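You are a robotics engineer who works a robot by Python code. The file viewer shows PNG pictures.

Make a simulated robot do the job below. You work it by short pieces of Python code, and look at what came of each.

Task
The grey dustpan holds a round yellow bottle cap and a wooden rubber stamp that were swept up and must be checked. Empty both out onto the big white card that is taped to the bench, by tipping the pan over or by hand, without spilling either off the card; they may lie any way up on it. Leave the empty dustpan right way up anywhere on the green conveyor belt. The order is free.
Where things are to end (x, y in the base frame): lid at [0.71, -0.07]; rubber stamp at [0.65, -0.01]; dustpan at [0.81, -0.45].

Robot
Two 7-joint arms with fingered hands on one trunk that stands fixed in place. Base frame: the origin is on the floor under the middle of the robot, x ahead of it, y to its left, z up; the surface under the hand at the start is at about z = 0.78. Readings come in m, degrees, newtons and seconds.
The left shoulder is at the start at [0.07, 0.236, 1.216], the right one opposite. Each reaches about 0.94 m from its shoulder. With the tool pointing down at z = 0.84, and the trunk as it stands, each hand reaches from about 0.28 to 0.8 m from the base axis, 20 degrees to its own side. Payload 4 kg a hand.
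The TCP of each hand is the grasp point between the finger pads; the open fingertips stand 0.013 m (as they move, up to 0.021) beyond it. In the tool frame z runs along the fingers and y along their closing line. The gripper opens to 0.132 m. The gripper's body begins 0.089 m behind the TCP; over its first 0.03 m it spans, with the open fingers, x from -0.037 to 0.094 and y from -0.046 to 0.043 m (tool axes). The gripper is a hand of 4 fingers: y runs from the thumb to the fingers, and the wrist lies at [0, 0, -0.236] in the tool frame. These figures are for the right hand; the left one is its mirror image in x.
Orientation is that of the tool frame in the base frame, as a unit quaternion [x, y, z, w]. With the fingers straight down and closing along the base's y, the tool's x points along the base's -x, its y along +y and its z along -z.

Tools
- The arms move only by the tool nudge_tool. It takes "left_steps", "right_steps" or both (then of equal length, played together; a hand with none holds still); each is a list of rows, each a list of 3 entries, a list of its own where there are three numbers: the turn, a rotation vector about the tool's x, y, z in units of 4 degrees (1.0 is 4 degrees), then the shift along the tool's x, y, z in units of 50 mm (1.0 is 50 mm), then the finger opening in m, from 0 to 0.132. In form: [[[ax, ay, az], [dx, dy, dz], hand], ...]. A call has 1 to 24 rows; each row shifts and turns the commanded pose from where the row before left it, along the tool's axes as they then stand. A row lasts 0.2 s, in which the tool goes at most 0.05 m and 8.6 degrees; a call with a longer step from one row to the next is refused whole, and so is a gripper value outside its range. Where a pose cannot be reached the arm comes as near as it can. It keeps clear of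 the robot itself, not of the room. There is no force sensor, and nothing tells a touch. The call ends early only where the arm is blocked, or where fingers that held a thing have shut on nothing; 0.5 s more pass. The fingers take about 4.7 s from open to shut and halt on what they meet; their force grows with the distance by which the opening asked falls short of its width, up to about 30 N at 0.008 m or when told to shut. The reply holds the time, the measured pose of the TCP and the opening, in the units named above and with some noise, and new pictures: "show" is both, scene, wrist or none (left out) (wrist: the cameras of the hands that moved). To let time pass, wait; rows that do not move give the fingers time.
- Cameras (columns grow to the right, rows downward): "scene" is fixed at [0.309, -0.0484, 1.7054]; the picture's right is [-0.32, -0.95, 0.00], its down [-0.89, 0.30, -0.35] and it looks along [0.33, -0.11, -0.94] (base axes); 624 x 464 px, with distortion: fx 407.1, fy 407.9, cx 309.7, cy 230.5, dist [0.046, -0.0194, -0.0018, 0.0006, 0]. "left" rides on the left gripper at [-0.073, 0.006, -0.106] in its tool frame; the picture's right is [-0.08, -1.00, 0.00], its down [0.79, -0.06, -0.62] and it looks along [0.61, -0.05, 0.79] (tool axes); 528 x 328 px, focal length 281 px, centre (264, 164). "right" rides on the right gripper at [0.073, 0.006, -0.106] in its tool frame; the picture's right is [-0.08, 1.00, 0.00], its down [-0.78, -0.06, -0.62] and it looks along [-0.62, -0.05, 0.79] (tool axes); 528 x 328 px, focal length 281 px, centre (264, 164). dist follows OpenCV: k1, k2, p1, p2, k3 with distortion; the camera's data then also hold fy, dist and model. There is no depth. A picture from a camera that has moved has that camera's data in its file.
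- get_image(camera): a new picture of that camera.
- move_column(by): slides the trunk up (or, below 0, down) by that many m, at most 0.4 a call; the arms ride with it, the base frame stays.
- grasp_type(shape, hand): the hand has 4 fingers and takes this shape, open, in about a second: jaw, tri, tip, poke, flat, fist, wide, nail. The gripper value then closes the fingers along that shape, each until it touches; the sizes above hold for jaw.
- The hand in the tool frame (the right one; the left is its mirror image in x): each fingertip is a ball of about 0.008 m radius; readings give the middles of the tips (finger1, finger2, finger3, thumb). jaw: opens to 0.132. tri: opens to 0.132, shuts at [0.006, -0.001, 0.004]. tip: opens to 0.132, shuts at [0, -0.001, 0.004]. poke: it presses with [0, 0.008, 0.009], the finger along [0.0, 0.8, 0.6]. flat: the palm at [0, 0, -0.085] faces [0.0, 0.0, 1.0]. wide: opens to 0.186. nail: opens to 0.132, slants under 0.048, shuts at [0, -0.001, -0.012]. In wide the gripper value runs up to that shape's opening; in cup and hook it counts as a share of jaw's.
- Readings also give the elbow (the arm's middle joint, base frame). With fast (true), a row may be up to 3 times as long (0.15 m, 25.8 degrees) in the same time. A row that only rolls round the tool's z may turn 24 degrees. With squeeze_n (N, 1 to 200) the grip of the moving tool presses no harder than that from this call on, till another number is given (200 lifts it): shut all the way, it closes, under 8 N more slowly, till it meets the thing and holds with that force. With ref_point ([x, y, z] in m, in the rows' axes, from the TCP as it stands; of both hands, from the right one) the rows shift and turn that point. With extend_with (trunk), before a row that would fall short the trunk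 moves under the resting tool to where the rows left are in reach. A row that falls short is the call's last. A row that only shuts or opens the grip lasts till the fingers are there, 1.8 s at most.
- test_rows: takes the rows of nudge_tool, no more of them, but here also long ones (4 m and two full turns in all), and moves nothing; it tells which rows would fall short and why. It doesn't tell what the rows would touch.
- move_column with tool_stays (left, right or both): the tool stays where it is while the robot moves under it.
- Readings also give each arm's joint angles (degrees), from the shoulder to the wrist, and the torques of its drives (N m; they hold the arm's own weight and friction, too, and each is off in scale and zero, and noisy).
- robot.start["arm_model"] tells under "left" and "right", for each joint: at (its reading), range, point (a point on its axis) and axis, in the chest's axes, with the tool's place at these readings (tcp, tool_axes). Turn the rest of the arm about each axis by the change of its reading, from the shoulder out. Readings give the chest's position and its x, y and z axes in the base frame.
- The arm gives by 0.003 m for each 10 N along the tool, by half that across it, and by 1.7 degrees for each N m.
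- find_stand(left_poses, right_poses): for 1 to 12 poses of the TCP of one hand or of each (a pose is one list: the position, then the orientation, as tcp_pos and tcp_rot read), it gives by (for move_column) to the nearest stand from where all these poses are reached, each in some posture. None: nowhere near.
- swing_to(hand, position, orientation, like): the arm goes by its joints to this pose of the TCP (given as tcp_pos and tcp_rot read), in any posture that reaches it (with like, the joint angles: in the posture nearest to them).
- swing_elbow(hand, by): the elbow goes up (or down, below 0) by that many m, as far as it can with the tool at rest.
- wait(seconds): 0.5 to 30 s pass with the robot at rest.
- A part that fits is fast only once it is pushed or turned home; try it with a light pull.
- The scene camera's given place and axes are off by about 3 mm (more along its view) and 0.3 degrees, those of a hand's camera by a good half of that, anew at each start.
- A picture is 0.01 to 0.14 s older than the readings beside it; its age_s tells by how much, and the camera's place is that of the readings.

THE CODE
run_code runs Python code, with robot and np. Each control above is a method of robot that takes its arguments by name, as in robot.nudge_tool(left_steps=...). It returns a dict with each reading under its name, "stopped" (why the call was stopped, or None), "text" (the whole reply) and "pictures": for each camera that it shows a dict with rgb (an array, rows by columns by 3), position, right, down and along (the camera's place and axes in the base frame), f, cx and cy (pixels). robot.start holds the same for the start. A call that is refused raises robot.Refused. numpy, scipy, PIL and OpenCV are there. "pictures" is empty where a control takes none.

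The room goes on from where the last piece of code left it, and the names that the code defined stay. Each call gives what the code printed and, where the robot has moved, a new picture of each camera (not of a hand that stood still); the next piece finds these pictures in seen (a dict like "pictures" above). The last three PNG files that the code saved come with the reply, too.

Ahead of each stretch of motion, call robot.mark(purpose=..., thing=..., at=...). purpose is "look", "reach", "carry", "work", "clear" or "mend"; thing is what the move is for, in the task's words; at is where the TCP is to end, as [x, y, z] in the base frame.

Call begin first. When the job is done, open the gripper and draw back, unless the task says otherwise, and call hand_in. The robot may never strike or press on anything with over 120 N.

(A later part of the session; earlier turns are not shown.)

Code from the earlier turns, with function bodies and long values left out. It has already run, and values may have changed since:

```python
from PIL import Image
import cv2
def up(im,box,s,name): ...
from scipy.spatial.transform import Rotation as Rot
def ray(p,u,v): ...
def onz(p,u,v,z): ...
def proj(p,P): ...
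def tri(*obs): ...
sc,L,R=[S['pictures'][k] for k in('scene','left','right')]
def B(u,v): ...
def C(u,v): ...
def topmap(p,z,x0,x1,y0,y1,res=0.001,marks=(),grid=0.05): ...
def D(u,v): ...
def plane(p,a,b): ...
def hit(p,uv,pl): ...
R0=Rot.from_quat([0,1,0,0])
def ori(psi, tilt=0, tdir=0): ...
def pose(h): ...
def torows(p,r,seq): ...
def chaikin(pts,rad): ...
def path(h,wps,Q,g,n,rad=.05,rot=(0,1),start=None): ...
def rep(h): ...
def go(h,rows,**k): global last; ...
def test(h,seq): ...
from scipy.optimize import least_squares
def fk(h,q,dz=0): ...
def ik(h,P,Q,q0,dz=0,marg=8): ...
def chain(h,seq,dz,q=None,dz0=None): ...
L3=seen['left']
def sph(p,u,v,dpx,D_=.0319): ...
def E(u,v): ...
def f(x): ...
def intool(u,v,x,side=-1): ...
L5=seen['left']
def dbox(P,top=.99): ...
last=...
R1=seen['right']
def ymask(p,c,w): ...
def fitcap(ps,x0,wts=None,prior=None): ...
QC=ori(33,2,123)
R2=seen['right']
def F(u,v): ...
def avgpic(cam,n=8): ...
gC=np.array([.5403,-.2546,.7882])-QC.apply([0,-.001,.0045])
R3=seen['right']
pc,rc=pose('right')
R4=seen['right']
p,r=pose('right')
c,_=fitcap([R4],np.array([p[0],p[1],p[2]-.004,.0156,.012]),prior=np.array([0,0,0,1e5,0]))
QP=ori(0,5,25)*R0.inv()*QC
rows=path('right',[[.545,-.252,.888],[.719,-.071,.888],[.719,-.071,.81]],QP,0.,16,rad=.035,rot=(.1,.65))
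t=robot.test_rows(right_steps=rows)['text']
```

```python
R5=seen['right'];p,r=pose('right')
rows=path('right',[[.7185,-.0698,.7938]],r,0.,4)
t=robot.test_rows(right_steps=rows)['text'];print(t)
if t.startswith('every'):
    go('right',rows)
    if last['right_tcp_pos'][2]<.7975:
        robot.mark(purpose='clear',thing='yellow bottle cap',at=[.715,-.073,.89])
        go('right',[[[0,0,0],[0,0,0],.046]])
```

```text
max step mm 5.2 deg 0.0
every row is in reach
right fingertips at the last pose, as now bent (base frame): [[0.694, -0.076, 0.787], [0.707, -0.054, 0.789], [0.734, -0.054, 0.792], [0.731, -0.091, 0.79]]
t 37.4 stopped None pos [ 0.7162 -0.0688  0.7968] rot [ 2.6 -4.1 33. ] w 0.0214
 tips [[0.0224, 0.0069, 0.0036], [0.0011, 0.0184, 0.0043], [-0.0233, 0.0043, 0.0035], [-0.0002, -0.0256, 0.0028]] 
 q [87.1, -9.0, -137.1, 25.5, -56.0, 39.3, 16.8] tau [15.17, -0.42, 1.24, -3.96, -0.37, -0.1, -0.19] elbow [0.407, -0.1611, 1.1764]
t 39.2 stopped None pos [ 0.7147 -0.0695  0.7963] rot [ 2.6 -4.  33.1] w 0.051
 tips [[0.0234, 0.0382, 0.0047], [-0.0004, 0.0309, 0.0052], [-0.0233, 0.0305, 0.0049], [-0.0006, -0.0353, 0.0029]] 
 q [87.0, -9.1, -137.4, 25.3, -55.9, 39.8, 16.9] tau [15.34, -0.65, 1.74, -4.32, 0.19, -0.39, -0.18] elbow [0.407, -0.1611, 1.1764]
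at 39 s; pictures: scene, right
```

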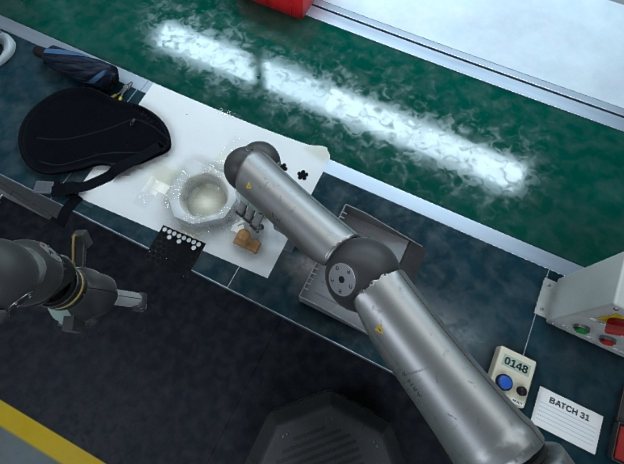

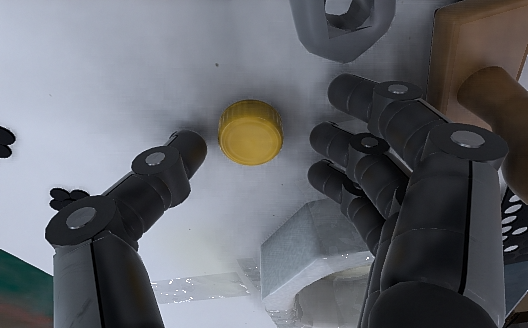

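```python
R6=seen['right'];p,r=pose('right')
QH=ori(45,10,225)
gH=np.array([.600,-.137,.829])
hov=gH-QH.apply([0,0,.062])
rows=path('right',[p+[-.003,-.003,.098],hov+[0,0,.004]],QH,lambda x:.046 if x<.3 else .056,12,rad=.035,rot=(.35,1))
t=robot.test_rows(right_steps=rows)['text'];print(t)
robot.mark(purpose='reach',thing='dustpan',at=gH.tolist())
if t.startswith('every'): go('right',rows)
```

```text
max step mm 23.5 deg 3.3
every row is in reach
right fingertips at the last pose, as now bent (base frame): [[0.565, -0.12, 0.89], [0.586, -0.109, 0.886], [0.603, -0.093, 0.882], [0.634, -0.156, 0.888]]
t 42.6 stopped None pos [ 0.609  -0.1299  0.8905] rot [-4.   9.1 44.8] w 0.0558
 tips [[0.0235, 0.0366, 0.0052], [-0.0003, 0.0357, 0.0049], [-0.0226, 0.0358, 0.0047], [0.0006, -0.0374, 0.0027]] 
 q [105.8, 6.1, -127.7, 65.9, -73.3, 30.5, 11.3] tau [15.64, 0.61, 5.16, -3.49, -0.78, 0.04, -0.2] elbow [0.4097, -0.2486, 1.292]
at 43 s; pictures: scene, right
```

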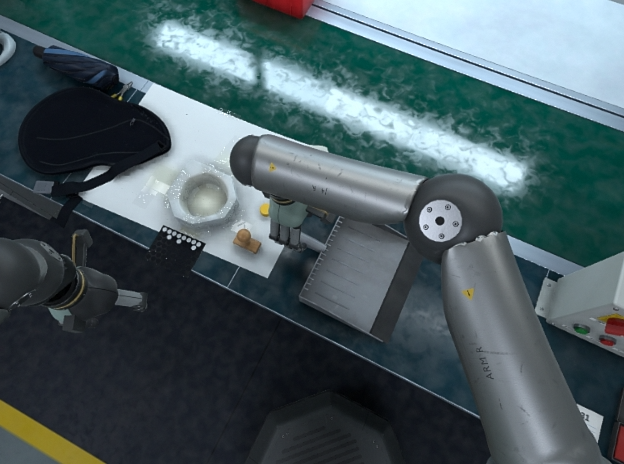

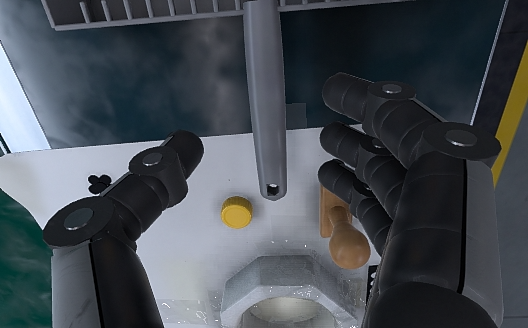

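```python
R7=seen['right'];sc7=seen['scene']
O=np.array([.5673,-.1674,0]);eu=np.array([.7071,.7071,0]);ew=np.array([.7071,-.7071,0]);ez=np.array([0,0,1.])
edges={'R7l':(R7,[(244,5),(245,35),(247,70),(251,115),(257,165)]),
'R7r':(R7,[(279,5),(282,35),(284.5,70),(286.5,115),(287,165)]),
'Ll':(L,[C(567,340),C(510,250),C(455,115),C(415,0)]),
'Lr':(L,[C(660,305),C(632,178),C(600,85),C(566,0)]),
'L3t':(L3,[(392,28),(450,42),(527,59)]),'L3b':(L3,[(383,68),(450,90),(515,111)]),
'R1a':(R1,[(362,81),(382,96),(405,119)]),'R1b':(R1,[(347,97),(375,126),(398,143)]),
'sca':(sc,[B(395,330),B(300,275),B(210,230),B(130,200)]),'scb':(sc,[B(370,378),B(270,335),B(175,287),B(100,243)])}
import matplotlib;matplotlib.use('Agg')
```

```text
Traceback (most recent call last):
  File "code32", line 11, in <module>
    import matplotlib;matplotlib.use('Agg')
    ^^^^^^^^^^^^^^^^^
ModuleNotFoundError: No module named 'matplotlib'
at 43 s; pictures: none, as the robot has not moved
```

```python
def tang(s):
    out=[]
    for n,(q,pts) in edges.items():
        best=None
        for a,b in zip(pts,pts[1:]):
            o,d=ray(q,*((np.array(a)+b)/2))
            A=np.c_[d,-eu];tt=np.linalg.lstsq(A,O+ez*.828-o,rcond=None)[0]
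            if best is None or abs(tt[1]-s)<best[0]: best=(abs(tt[1]-s),a,b)
        if best[0]>.03: continue
        o,nn=plane(q,best[1],best[2]);n2=np.array([nn@ew,nn@ez]);c=nn@(o-O-eu*s);k=np.linalg.norm(n2);n2/=k;c/=k
        if c-n2@[.001,.828]<0:n2,c=-n2,-c
        out.append((n,n2,c))
    return out
for s in(.01,.025,.045,.07,.1):
    tg=tang(s)
    f=lambda x:np.r_[[n@x[:2]+np.hypot(n[0]*x[2],n[1]*x[3])-c for _,n,c in tg],(x[3]-.009)*.1]*1000
    o=least_squares(f,[0,.828,.012,.009]);print(s,o.x.round(4),dict(zip([t[0] for t in tg],o.fun.round(1))))
print('hole',tri((R7,273,189),(L5,483,92),(L3,405,49)))
print('cap',tri((R7,237,214),(sc7,265.5,210)),'knob',tri((R7,349,248),(sc7,244,235)))
up(np.clip(R7['rgb']*1.6,0,255).astype('u1'),(180,0,360,220),5,'a.png')
```

```text
0.01 [0.0017 0.8196 0.0103 0.0166] {'R7l': np.float64(-1.2), 'R7r': np.float64(-0.2), 'Ll': np.float64(0.6), 'Lr': np.float64(-0.6), 'R1a': np.float64(0.3), 'R1b': np.float64(0.8), 'sca': np.float64(0.9), 'scb': np.float64(-0.8)}
0.025 [0.0015 0.821  0.0113 0.0184] {'R7l': np.float64(-1.1), 'R7r': np.float64(0.5), 'Ll': np.float64(0.1), 'Lr': np.float64(-0.7), 'L3b': np.float64(0.0), 'R1a': np.float64(-0.3), 'R1b': np.float64(0.9), 'sca': np.float64(0.9), 'scb': np.float64(-0.4)}
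0.045 [0.0025 0.8198 0.0125 0.015 ] {'R7l': np.float64(0.5), 'R7r': np.float64(0.3), 'Ll': np.float64(0.6), 'Lr': np.float64(-0.9), 'L3t': np.float64(-1.8), 'L3b': np.float64(0.8), 'R1a': np.float64(-0.9), 'R1b': np.float64(1.4), 'sca': np.float64(0.7), 'scb': np.float64(-0.9)}
0.07 [0.0019 0.8232 0.0117 0.0184] {'R7l': np.float64(-0.7), 'R7r': np.float64(0.3), 'Ll': np.float64(0.6), 'Lr': np.float64(-0.6), 'L3t': np.float64(-1.2), 'L3b': np.float64(1.2), 'R1a': np.float64(-1.1), 'R1b': np.float64(2.2), 'sca': np.float64(0.3), 'scb': np.float64(-1.1)}
0.1 [0.0027 0.821  0.011  0.0091] {'R7l': np.float64(-0.4), 'R7r': np.float64(-0.4), 'Ll': np.float64(0.8), 'L3t': np.float64(0.4), 'L3b': np.float64(0.6), 'sca': np.float64(-0.0), 'scb': np.float64(-1.0)}
hole (array([ 0.6498, -0.0899,  0.839 ]), [0.0007, 0.0009, 0.0009])
cap (array([ 0.7189, -0.0719,  0.7849]), [0.0025, 0.0025]) knob (array([ 0.65  , -0.0062,  0.8396]), [0.001, 0.001])
at 43 s; pictures: a.png
```

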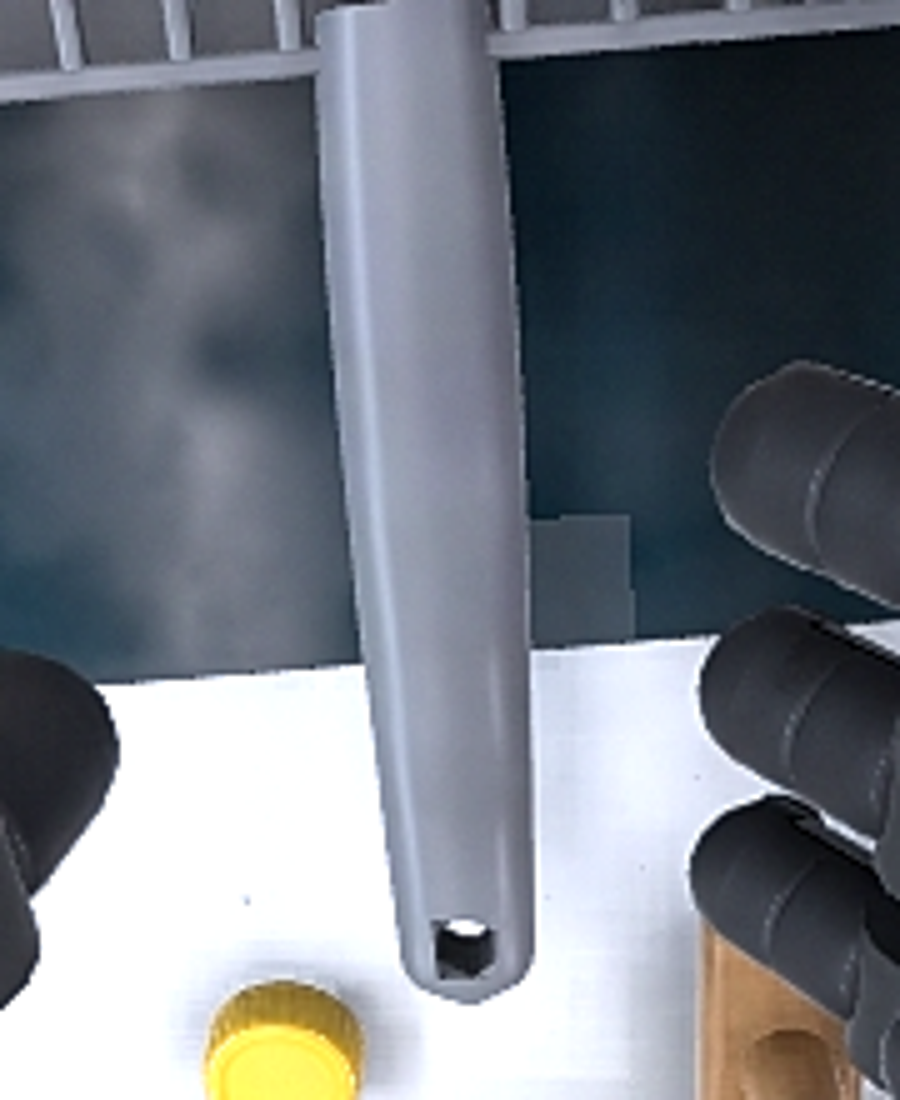

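```python
QH=ori(0,2,135)*R0.inv()*ori(45,10,225)
cH=O+eu*.043+ew*.002+ez*.822
gH=cH-QH.apply([0,-.002,.0055])
robot.mark(purpose='reach',thing='dustpan',at=gH.round(3).tolist())
go('right',path('right',[gH],QH,.04,6)+[[[0,0,0],[0,0,0],0.0]],squeeze_n=30);print(gH)
```

```text
max step mm 14.7 deg 0.5
t 46.0 stopped None pos [ 0.5983 -0.1382  0.8274] rot [-2.  10.6 44.9] w 0.0189
 tips [[0.0231, 0.0171, 0.0053], [-0.0001, 0.017, 0.0046], [-0.0232, 0.0171, 0.0046], [-0.0003, -0.0154, 0.0035]] 
 q [99.1, 7.2, -128.3, 64.3, -69.5, 27.9, 11.1] tau [16.12, -0.64, 5.7, -3.04, -0.84, 0.11, -0.27] elbow [0.4149, -0.2563, 1.2548]
[ 0.59851515 -0.13645388  0.82748294]
at 46 s; pictures: scene, right
```

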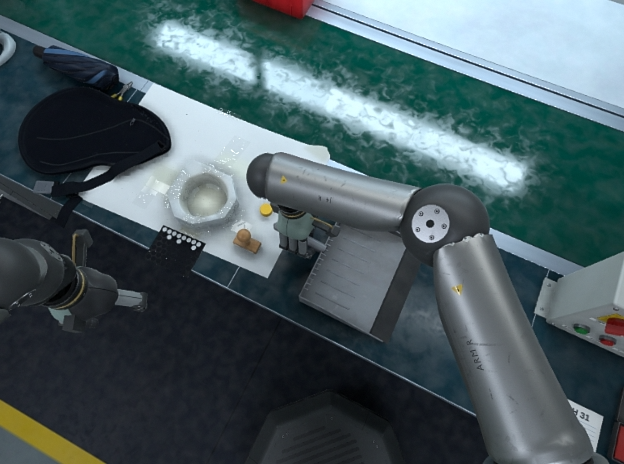

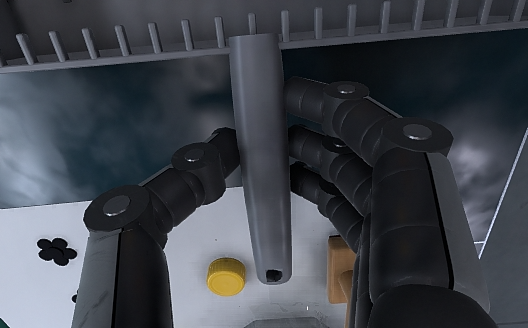

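```python
R8=seen['right'];sc8=seen['scene'];ph,rh=pose('right')
robot.mark(purpose='carry',thing='dustpan',at=[.725,-.365,.828])
go('right',path('right',[ph+[0,0,.05]],rh,0.,6))
```

```text
max step mm 11.4 deg 0.0
t 47.5 stopped None pos [ 0.5977 -0.1383  0.8775] rot [-2.  10.2 45. ] w 0.0183
 tips [[0.023, 0.017, 0.006], [-0.0001, 0.017, 0.0046], [-0.0232, 0.0171, 0.0046], [-0.0003, -0.0154, 0.0035]] 
 q [104.3, 8.7, -126.1, 67.8, -73.4, 29.6, 10.9] tau [16.35, -0.31, 5.52, -3.13, -0.98, 0.13, -0.25] elbow [0.4079, -0.265, 1.2818]
at 48 s; pictures: scene, right
```

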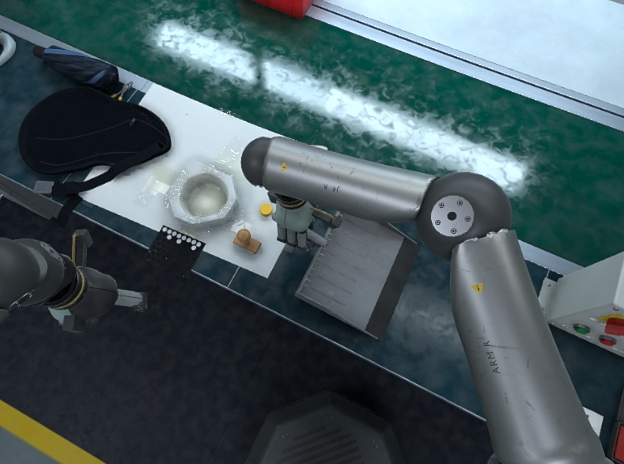

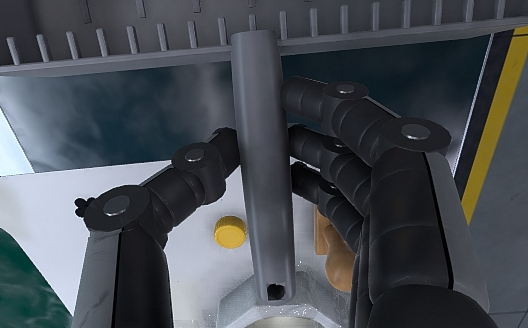

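```python
R9=seen['right'];sc9=seen['scene']
Image.fromarray(np.hstack([cv2.resize(np.clip(q['rgb'][220:350,285:435]*1.7,0,255).astype('u1'),None,fx=5,fy=5,interpolation=cv2.INTER_CUBIC) for q in(sc8,sc9)])).save('a.png')
Image.fromarray(np.hstack([cv2.resize(np.clip(q['rgb'][0:328,160:360]*1.9,0,255).astype('u1'),None,fx=3,fy=3,interpolation=cv2.INTER_CUBIC) for q in(R8,R9)])).save('b.png')
```

```text
at 48 s; pictures: a.png, b.png
```

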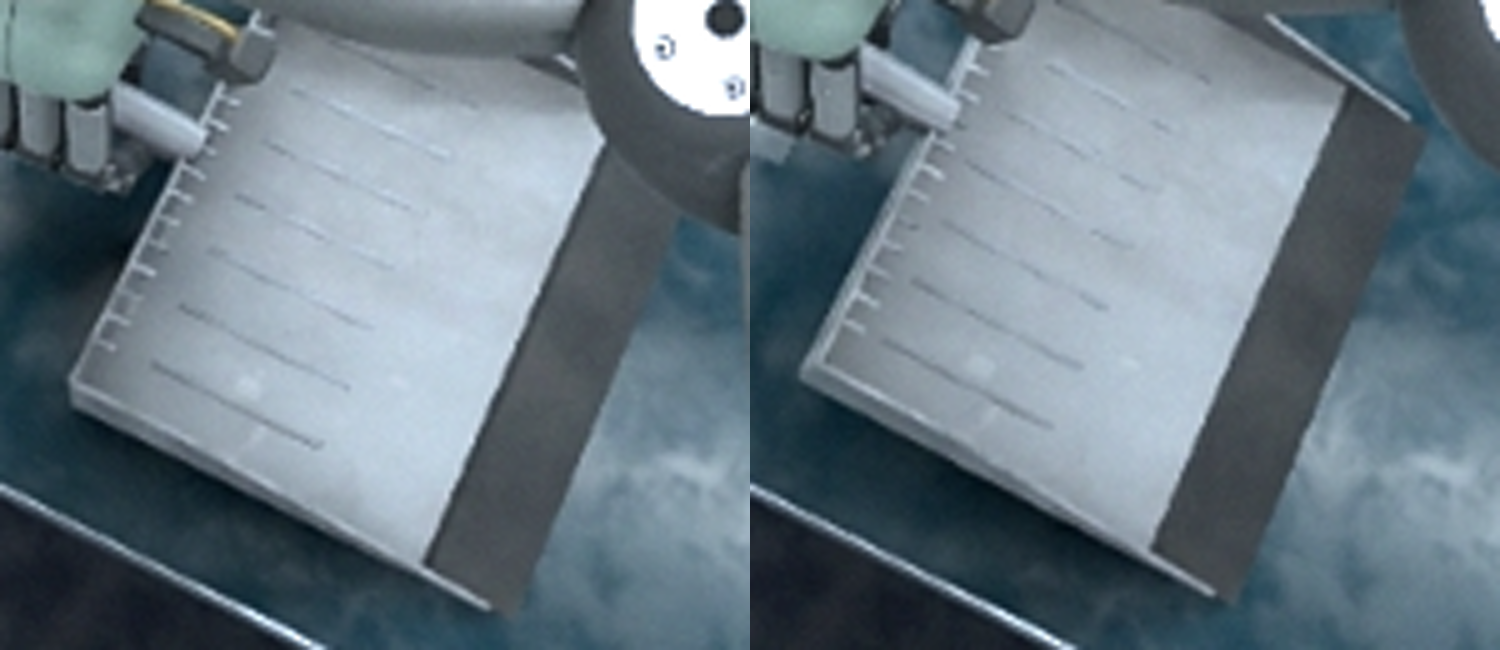

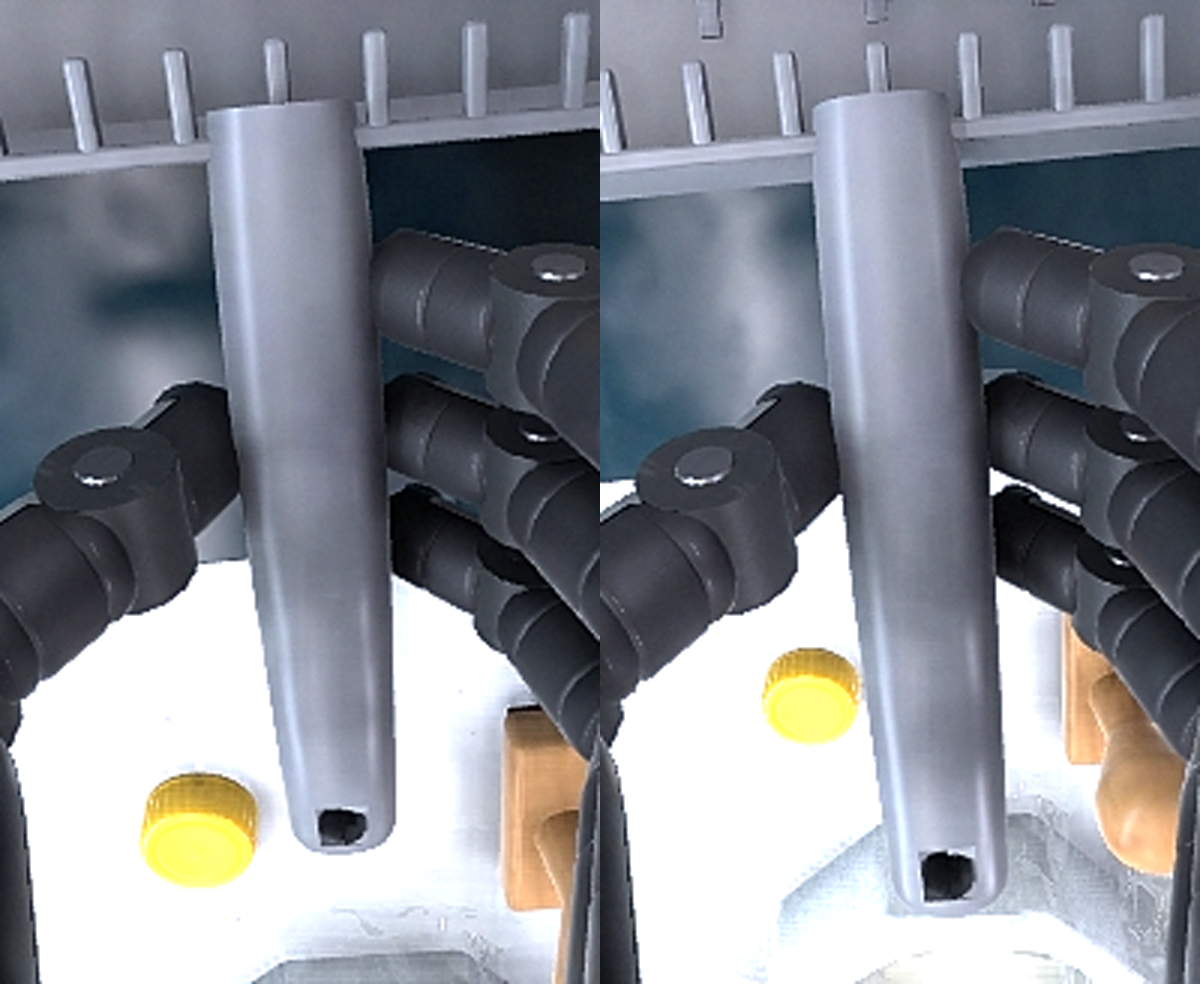

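```python
G=lambda u,v:(285+(u+.5)/5-.5,220+(v+.5)/5-.5);Hh=lambda u,v:(160+(u+.5)/3-.5,(v+.5)/3-.5)
M=dict(bt=onz(sc8,*G(70,380),.8244),bb=onz(sc8,*G(70,405),.777),lin=onz(sc8,*G(425,563),.783),ln=onz(sc8,*G(513,615),.777),lf=onz(sc,*B(997,352),.777),lif=onz(sc,*B(897,310),.78),hole=onz(R8,*Hh(342,826),.839),root=onz(R8,*Hh(280,101),.831),tl=onz(R8,*Hh(75,60),.8244),tr=onz(R8,*Hh(577,15),.8244))
def fitpan(obs):
    def f(x): return np.concatenate([proj(q,cH+x[:3]+Rot.from_rotvec(x[3:]).apply(M[k]-cH))-uv for k,q,uv in obs])
    s=least_squares(f,np.r_[pose('right')[0]-ph,(pose('right')[1]*rh.inv()).as_rotvec()]);Rr=Rot.from_rotvec(s.x[3:])
    print(s.x[:3].round(4),'res',s.fun.round(1))
    print('pitch',np.degrees(np.arcsin(Rr.apply(eu)[2])),'roll',np.degrees(np.arcsin(Rr.apply(ew)[2])))
    for k in('ln','lf','bb'):print(k,(cH+s.x[:3]+Rr.apply(M[k]-cH)).round(4))
    return s.x
xp=fitpan([('bt',sc9,G(65,362)),('bb',sc9,G(50,377)),('lin',sc9,G(402,548)),('ln',sc9,G(483,603)),('lf',sc9,G(678,133)),('lif',sc9,G(597,90)),('hole',R9,Hh(347,875)),('root',R9,Hh(281,92)),('tl',R9,Hh(93,63)),('tr',R9,Hh(554,17))])
print(M)
```

```text
[-0.0023  0.0005  0.0523] res [ 0.7  0.6 -0.3  0.9  0.4  0.7  0.3 -0.  -0.2 -0.2  0.8  0.6  0.2  0.2
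 -0.3 -1.1  0.1  0.3 -0.2  1.1]
pitch 11.9453591935247 roll 0.05228408701654007
ln [ 0.3397 -0.2257  0.7767]
lf [ 0.5126 -0.3947  0.7773]
bb [ 0.4851 -0.072   0.8215]
{'bt': array([ 0.48210486, -0.08098558,  0.8244    ]), 'bb': array([ 0.48051778, -0.07919659,  0.777     ]), 'lin': array([ 0.36352905, -0.20599907,  0.783     ]), 'ln': array([ 0.33105091, -0.2354679 ,  0.777     ]), 'lf': array([ 0.50322106, -0.40525975,  0.777     ]), 'lif': array([ 0.53126754, -0.37377815,  0.78      ]), 'hole': array([ 0.64941833, -0.09010431,  0.839     ]), 'root': array([ 0.56588496, -0.17327616,  0.831     ]), 'tl': array([ 0.57931912, -0.19580369,  0.8244    ]), 'tr': array([ 0.53454755, -0.15104197,  0.8244    ])}
at 48 s; pictures: none, as the robot has not moved
```

```python
def jac(h,q):
    p0,r0,_=fk(h,q);J=[]
    for i in range(7):
        d=np.array(q,float);d[i]+=.01;p1,r1,_=fk(h,d);J.append(np.r_[p1-p0,(r1*r0.inv()).as_rotvec()]/np.radians(.01))
    return np.array(J)
qn=last['right_joint angles'];J=jac('right',qn)
print('per N up',J[:,2].round(3));tq=np.cross(-eu,ez);print('per Nm lip-up',(J[:,3:]@tq).round(2))
print('dtau',np.array(last['right_joint torques'])-[15.64,0.61,5.16,-3.49,-0.78,0.04,-0.2],np.array(last['right_joint torques'])-[16.12,-0.64,5.7,-3.04,-0.84,0.11,-0.27]);print(last['chest position'])
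def grip(pitch,roll,th_=0):
    # pitch: fingers lean to the handle's end; roll: about the handle, thumb on top
    return Rot.from_euler('z',th_,degrees=True)*Rot.from_rotvec(-eu*np.radians(roll))*ori(45,pitch,45)
print(grip(20,40).as_matrix().round(2))
for pitch,roll,th_ in((10,30,90),(20,40,90),(30,45,90),(30,45,70),(35,50,45),(35,45,0),(30,55,0)):
    a=np.radians(45+th_);Pp=np.array([.82+.11*np.cos(a),-.46+.11*np.sin(a),.826])
    print(pitch,roll,th_);chain('right',[(list(gH.round(3)),grip(pitch,roll)),(list((Pp+[0,0,.06]).round(3)),grip(pitch,roll,th_)),(list(Pp.round(3)),grip(pitch,roll,th_))],0)
```

```text
per N up [ 0.524  0.024  0.173 -0.121 -0.046  0.015  0.   ]
per Nm lip-up [-0.71 -0.17 -0.78  0.49 -0.87  0.19  0.03]
dtau [ 0.71 -0.92  0.36  0.36 -0.2   0.09 -0.05] [ 0.23  0.33 -0.18 -0.09 -0.14  0.02  0.02]
[0.0051, 0.001, 1.2143]
[[-0.51 -0.54  0.67]
 [-0.82  0.54 -0.19]
 [-0.26 -0.64 -0.72]]
10 30 90
  [np.float64(0.599), np.float64(-0.136), np.float64(0.827)] [ 103.   12. -130.  100.  -63.  -22.   40.] err 0.0 elbow [ 0.41 -0.28  1.27]
  [np.float64(0.742), np.float64(-0.382), np.float64(0.886)] [  96.   34. -142.   39.  -20.   59.  -94.] err 0.0 elbow [ 0.37 -0.41  1.23]
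  [np.float64(0.742), np.float64(-0.382), np.float64(0.826)] [  86.   31. -138.   29.  -18.   60.  -95.] err 0.0 elbow [ 0.38 -0.39  1.17]
20 40 90
  [np.float64(0.599), np.float64(-0.136), np.float64(0.827)] [ 101.   11. -134.  107.  -63.  -42.   45.] err 0.0 elbow [ 0.41 -0.28  1.26]
  [np.float64(0.742), np.float64(-0.382), np.float64(0.886)] [  80.   29. -133.   11.    0.   82.  -84.] err 4.3 elbow [ 0.38 -0.38  1.14]
  [np.float64(0.742), np.float64(-0.382), np.float64(0.826)] [  74.   29. -130.   10.   -0.   76.  -87.] err 13.6 elbow [ 0.37 -0.38  1.11]
30 45 90
  [np.float64(0.599), np.float64(-0.136), np.float64(0.827)] [  99.   15. -137.  112.  -53.  -58.   37.] err 0.0 elbow [ 0.41 -0.3   1.25]
  [np.float64(0.742), np.float64(-0.382), np.float64(0.886)] [  78.   31. -127.   10.   -0.   85.  -88.] err 27.7 elbow [ 0.37 -0.39  1.13]
  [np.float64(0.742), np.float64(-0.382), np.float64(0.826)] [  73.   30. -125.   10.   -0.   79.  -91.] err 37.7 elbow [ 0.37 -0.38  1.11]
30 45 70
  [np.float64(0.599), np.float64(-0.136), np.float64(0.827)] [  99.   15. -137.  112.  -53.  -58.   37.] err 0.0 elbow [ 0.41 -0.3   1.25]
  [np.float64(0.774), np.float64(-0.36), np.float64(0.886)] [  76.   29. -121.   11.    0.   75.  -75.] err 2.2 elbow [ 0.37 -0.38  1.13]
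  [np.float64(0.774), np.float64(-0.36), np.float64(0.826)] [  71.   28. -118.   10.   -0.   69.  -79.] err 12.9 elbow [ 0.37 -0.37  1.1 ]
35 50 45
  [np.float64(0.599), np.float64(-0.136), np.float64(0.827)] [  98.   17. -140.  113.  -45.  -68.   29.] err 0.0 elbow [ 0.41 -0.31  1.24]
  [np.float64(0.82), np.float64(-0.35), np.float64(0.886)] [  83.   39. -129.   40.   15.   39.  -53.] err 0.0 elbow [ 0.35 -0.43  1.16]
  [np.float64(0.82), np.float64(-0.35), np.float64(0.826)] [  70.   31. -119.   21.   16.   47.  -56.] err 0.0 elbow [ 0.36 -0.39  1.09]
35 45 0
  [np.float64(0.599), np.float64(-0.136), np.float64(0.827)] [  99.   21. -140.  114.  -36.  -63.   20.] err 0.0 elbow [ 0.4  -0.34  1.25]
  [np.float64(0.898), np.float64(-0.382), np.float64(0.886)] [  90.   28. -138.   43.   -6.    0.  -19.] err 0.0 elbow [ 0.39 -0.38  1.19]
  [np.float64(0.898), np.float64(-0.382), np.float64(0.826)] [  80.   23. -137.   30.   -2.    3.  -18.] err 0.0 elbow [ 0.39 -0.35  1.13]
30 55 0
  [np.float64(0.599), np.float64(-0.136), np.float64(0.827)] [  94.    6. -138.  107.  -75.  -64.   56.] err 0.0 elbow [ 0.42 -0.25  1.22]
  [np.float64(0.898), np.float64(-0.382), np.float64(0.886)] [  90.   26. -139.   48.   -9.  -15.  -21.] err 0.0 elbow [ 0.39 -0.37  1.19]
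  [np.float64(0.898), np.float64(-0.382), np.float64(0.826)] [  80.   22. -139.   36.   -5.  -12.  -21.] err 0.0 elbow [ 0.39 -0.34  1.14]
at 48 s; pictures: none, as the robot has not moved
```

```python
def handpts():
    ch=np.array([[.034,.005],[.046,-.016],[.052,-.048],[.032,-.088]]);P=[]
    for a,b in zip(ch,ch[1:]):
        for t in np.linspace(0,1,8): P.append([.023,*(a+(b-a)*t)])
    return np.array(P)
for pit,rol,s in((20,40,.055),(20,40,.06),(18,40,.056),(18,38,.055)):
    Q=grip(pit,rol);c=O+eu*s+ew*.002+ez*(.8185+.085*s);g=c-Q.apply([0,0,.0055]);P=g+Q.apply(handpts())
    u=(P-O)@eu;d=np.hypot(np.maximum(0,np.maximum(u-.002,-.012-u)),np.maximum(0,P[:,2]-.826))-.011
    print(pit,rol,s,'wall clearance',d.min().round(4),'lowest',(P[:,2].min()-.011).round(3),'cam',(g+Q.apply([.094,.03,-.089])).round(3))
robot.mark(purpose='mend',thing='dustpan',at=ph.round(3).tolist())
go('right',path('right',[ph+[0,0,-.001]],pose('right')[1],0.,6)+[[[0,0,0],[0,0,0],.05]])
```

```text
20 40 0.055 wall clearance 0.0003 lowest 0.785 cam [ 0.48  -0.173  0.847]
20 40 0.06 wall clearance 0.0053 lowest 0.785 cam [ 0.484 -0.17   0.848]
18 40 0.056 wall clearance 0.0032 lowest 0.785 cam [ 0.481 -0.169  0.851]
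18 38 0.055 wall clearance 0.003 lowest 0.786 cam [ 0.481 -0.171  0.853]
max step mm 11.7 deg 0.0
t 50.2 stopped None pos [ 0.5982 -0.1357  0.828 ] rot [-2.1 10.5 44.8] w 0.0497
 tips [[0.0233, 0.0325, 0.0055], [-0.0007, 0.0331, 0.0037], [-0.0235, 0.0325, 0.0049], [0.0001, -0.0335, 0.0027]] 
 q [99.6, 6.6, -129.4, 64.4, -68.6, 28.7, 11.7] tau [16.03, -0.13, 5.26, -2.8, -0.69, 0.03, -0.21] elbow [0.4175, -0.251, 1.2552]
at 50 s; pictures: scene, right
```

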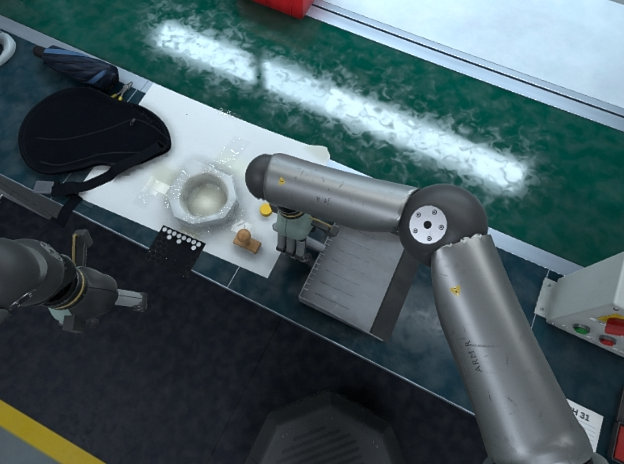

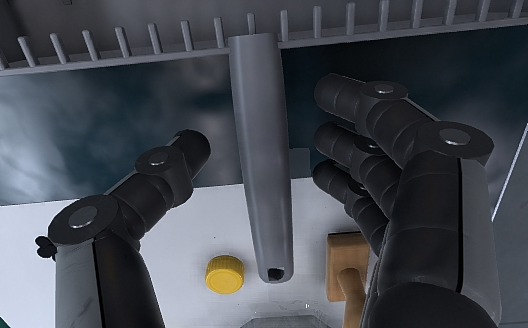

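```python
R10=seen['right'];print(onz(R10,276,274,.839)-M['hole'],onz(R10,253,34,.831)-M['root'])
QG=grip(18,38);sG=.058
cG=O+eu*sG+ew*.0015+ez*.8235;gG=cG-QG.apply([0,0,.0055])
Z90=Rot.from_euler('z',90,degrees=True)
cP=np.array([.81,-.45,cG[2]])+Z90.apply(eu)*(sG+.088);gP=cP+Z90.apply(gG-cG);print(gG,gP)
seq=[(gG,QG,.05),(gG+[0,0,.05],QG,.05),((gG+gP)/2+[0,0,.05],grip(18,38,45),.05),(gP+[0,0,.05],Z90*QG,.05),(gP,Z90*QG,.05)]
t=robot.test_rows(right_steps=torows(*pose('right'),seq))['text'];print(t)
if t.startswith('every'):
    robot.mark(purpose='mend',thing='dustpan',at=gG.round(3).tolist())
    go('right',path('right',[gG],QG,.05,11))
```

```text
[-0.0009634   0.00350092  0.        ] [-3.11807620e-05  2.59380424e-03  0.00000000e+00]
[ 0.6058935  -0.12637349  0.82762196] [ 0.70568804 -0.35024235  0.82762196]
every row is in reach
right fingertips at the last pose, as now bent (base frame): [[0.709, -0.378, 0.796], [0.69, -0.366, 0.801], [0.671, -0.354, 0.807], [0.726, -0.33, 0.844]]
max step mm 1.5 deg 6.1
t 52.9 stopped None pos [ 0.6066 -0.128   0.8262] rot [-29.  -31.7  49.1] w 0.0504
 tips [[0.023, 0.0328, 0.0043], [-0.0007, 0.0331, 0.0037], [-0.0235, 0.0325, 0.0049], [0.0001, -0.0335, 0.0027]] 
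 q [98.4, 13.0, -127.4, 103.8, -66.4, -40.1, 41.2] tau [13.9, -0.35, 6.69, -0.51, -0.94, -0.47, -0.17] elbow [0.4135, -0.2921, 1.2471]
at 53 s; pictures: scene, right
```

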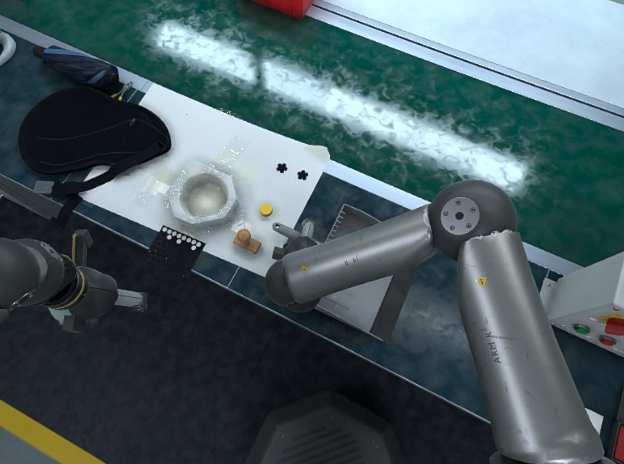

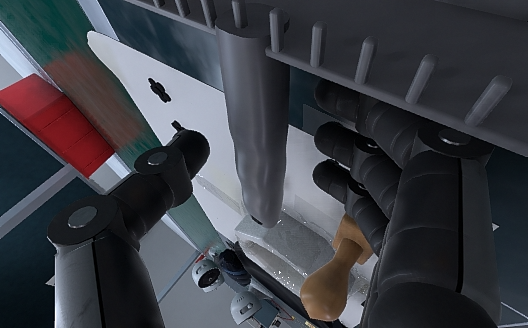

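```python
R11=seen['right']
o=go('right',[[[0,0,0],[0,0,0],0.0]],squeeze_n=200,show='both');R12=o['pictures']['right'];sc12=o['pictures']['scene'];pg2,rg2=pose('right')
if .012<last['right_grip_width']<.03 and np.linalg.norm(pg2-gG)<.006:
    robot.mark(purpose='carry',thing='dustpan',at=gP.round(3).tolist())
    go('right',path('right',[pg2+[0,0,.045]],rg2,0.,6))
Image.fromarray(R12['rgb']).save('a.png')
```

```text
t 55.0 stopped None pos [ 0.6065 -0.1281  0.8263] rot [-29.  -31.6  49.3] w 0.0136
 tips [[0.0226, 0.0002, -0.0005], [-0.0001, 0.0106, 0.0027], [-0.0229, 0.0037, 0.0], [-0.0007, -0.0007, -0.0066]] 
 q [98.4, 13.0, -127.4, 103.8, -66.4, -40.1, 41.2] tau [13.48, -0.7, 6.87, -0.92, -0.95, -0.66, -0.14] elbow [0.4135, -0.2921, 1.2471]
max step mm 10.3 deg 0.0
t 56.7 stopped None pos [ 0.6047 -0.127   0.8705] rot [-29.  -31.8  49.1] w 0.0
 tips [[0.0228, -0.0094, -0.0007], [-0.0005, 0.0131, 0.0063], [-0.0235, -0.0098, -0.0022], [-0.0004, 0.0044, -0.004]] 
 q [103.1, 14.9, -124.2, 108.1, -71.1, -36.8, 43.2] tau [13.81, -0.45, 6.82, -1.22, -1.19, -0.59, -0.2] elbow [0.4057, -0.3003, 1.2773]
at 57 s; pictures: scene, right, a.png
```

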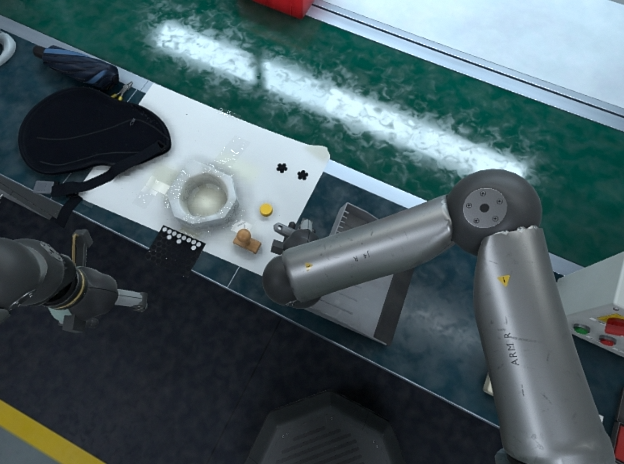

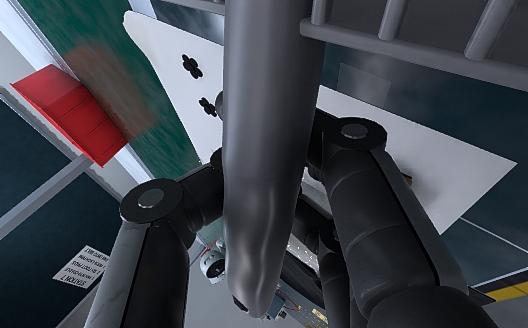

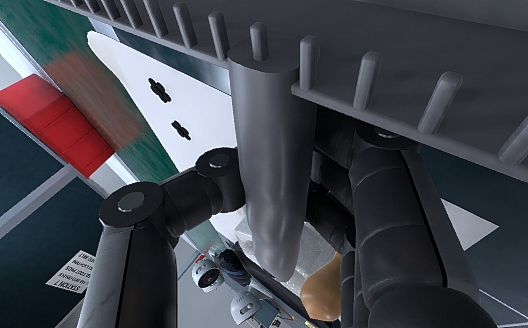

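```python
o=robot.get_image(camera='scene');sc13=o['pictures']['scene'];R13=robot.get_image(camera='right')['pictures']['right']
up(np.clip(sc13['rgb']*1.5,0,255).astype('u1'),(260,190,440,360),6,'a.png')
up(np.clip(R13['rgb']*2.0,0,255).astype('u1'),(0,0,528,328),2,'b.png')
up(np.clip(sc12['rgb']*1.5,0,255).astype('u1'),(260,190,440,360),6,'c.png')
```

```text
at 57 s; pictures: a.png, b.png, c.png
```

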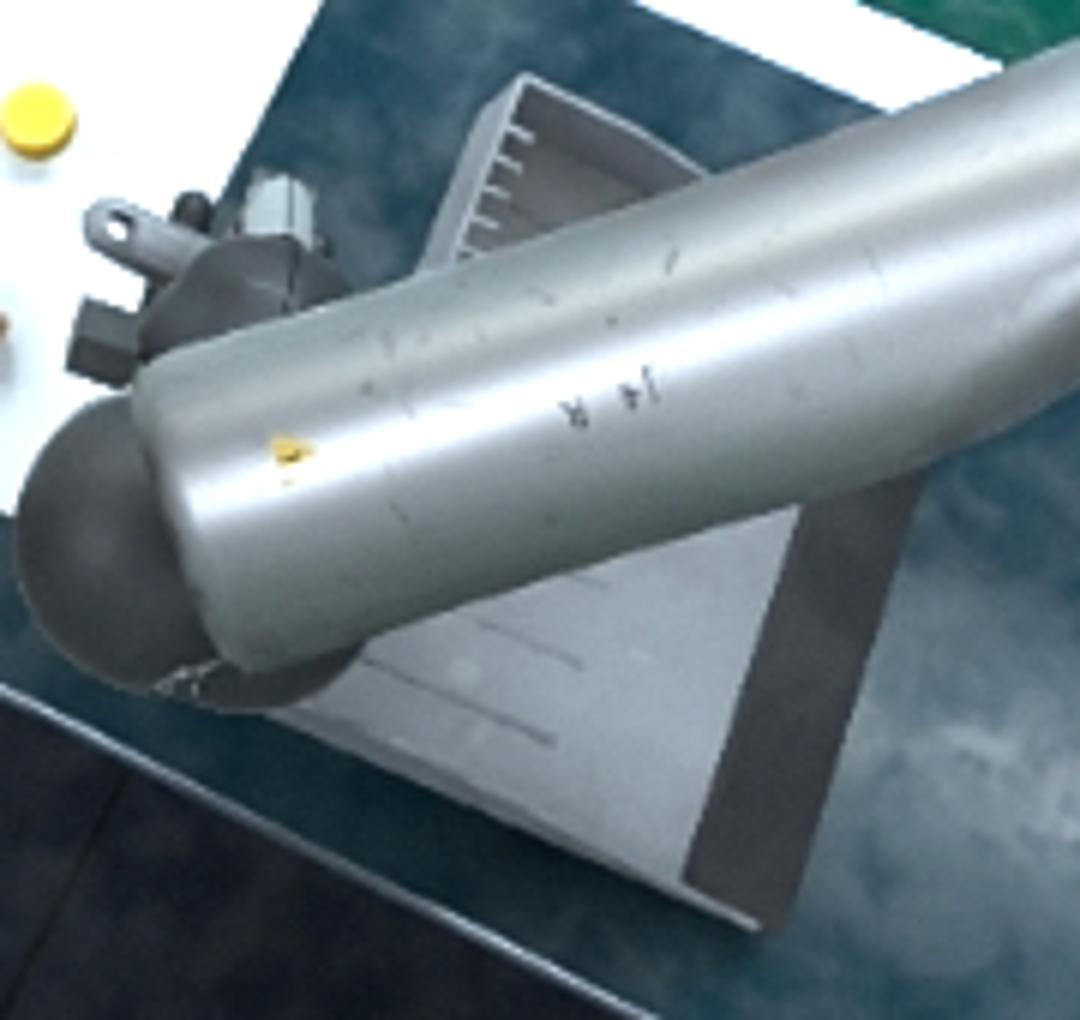

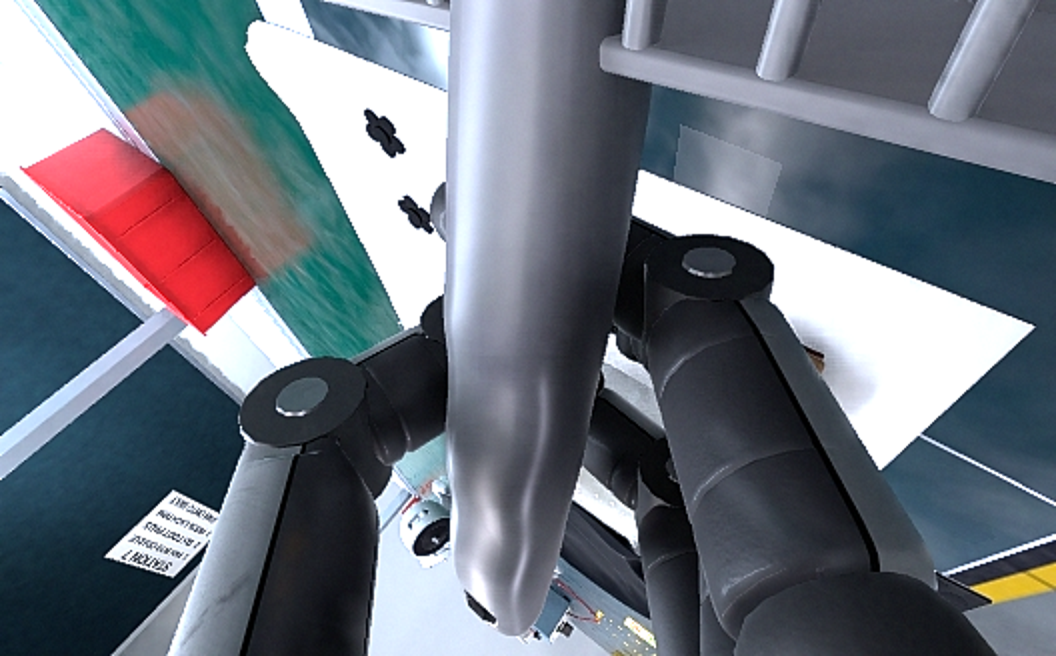

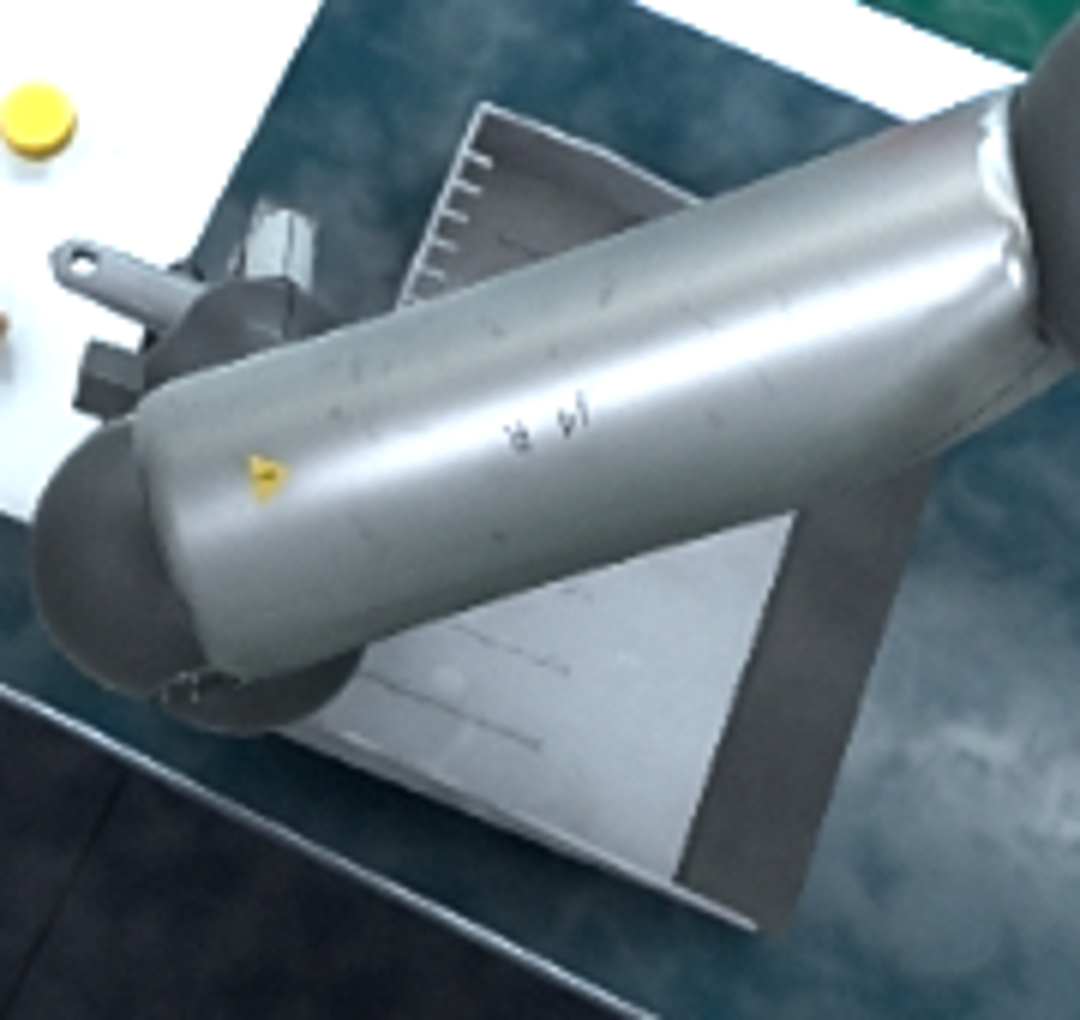

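```python
M['bf']=onz(sc,*B(515,88),.8244);M['bfb']=M['bf']*[1,1,0]+[0,0,.777];M['holes']=onz(sc,*B(110,212),.839)
M['rimend']=tri((R8,*Hh(357,138)),(R11,268,52))[0];print(tri((R8,*Hh(357,138)),(R11,268,52)))
xp=fitpan([('bf',sc13,B(524,75)),('bfb',sc13,B(481,108)),('lin',sc13,B(683,879)),('ln',sc13,B(785,938)),('holes',sc13,B(117,222)),('rimend',R13,(302,27)),('hole',R13,(240,303))])
up(np.clip(R11['rgb']*2.2,0,255).astype('u1'),(140,0,420,250),4,'a.png')
up(np.clip(R12['rgb']*2.0,0,255).astype('u1'),(140,0,420,300),4,'b.png')
up(np.clip(R2['rgb']*2.6,0,255).astype('u1'),(150,180,400,328),4,'c.png')
```

```text
(array([ 0.563 , -0.1617,  0.8288]), [0.0013, 0.0013])
[-0.0315  0.0038  0.0705] res [ 0.1  0.6  0.4  1.  -0.1  0.3 -0.9 -0.8  0.4  0.9 -0.3  0.   0.3  0. ]
pitch 15.894209450486297 roll 1.0454767292236269
ln [ 0.3246 -0.2384  0.7763]
lf [ 0.5104 -0.393   0.7812]
bb [ 0.4542 -0.0756  0.8354]
at 57 s; pictures: a.png, b.png, c.png
```

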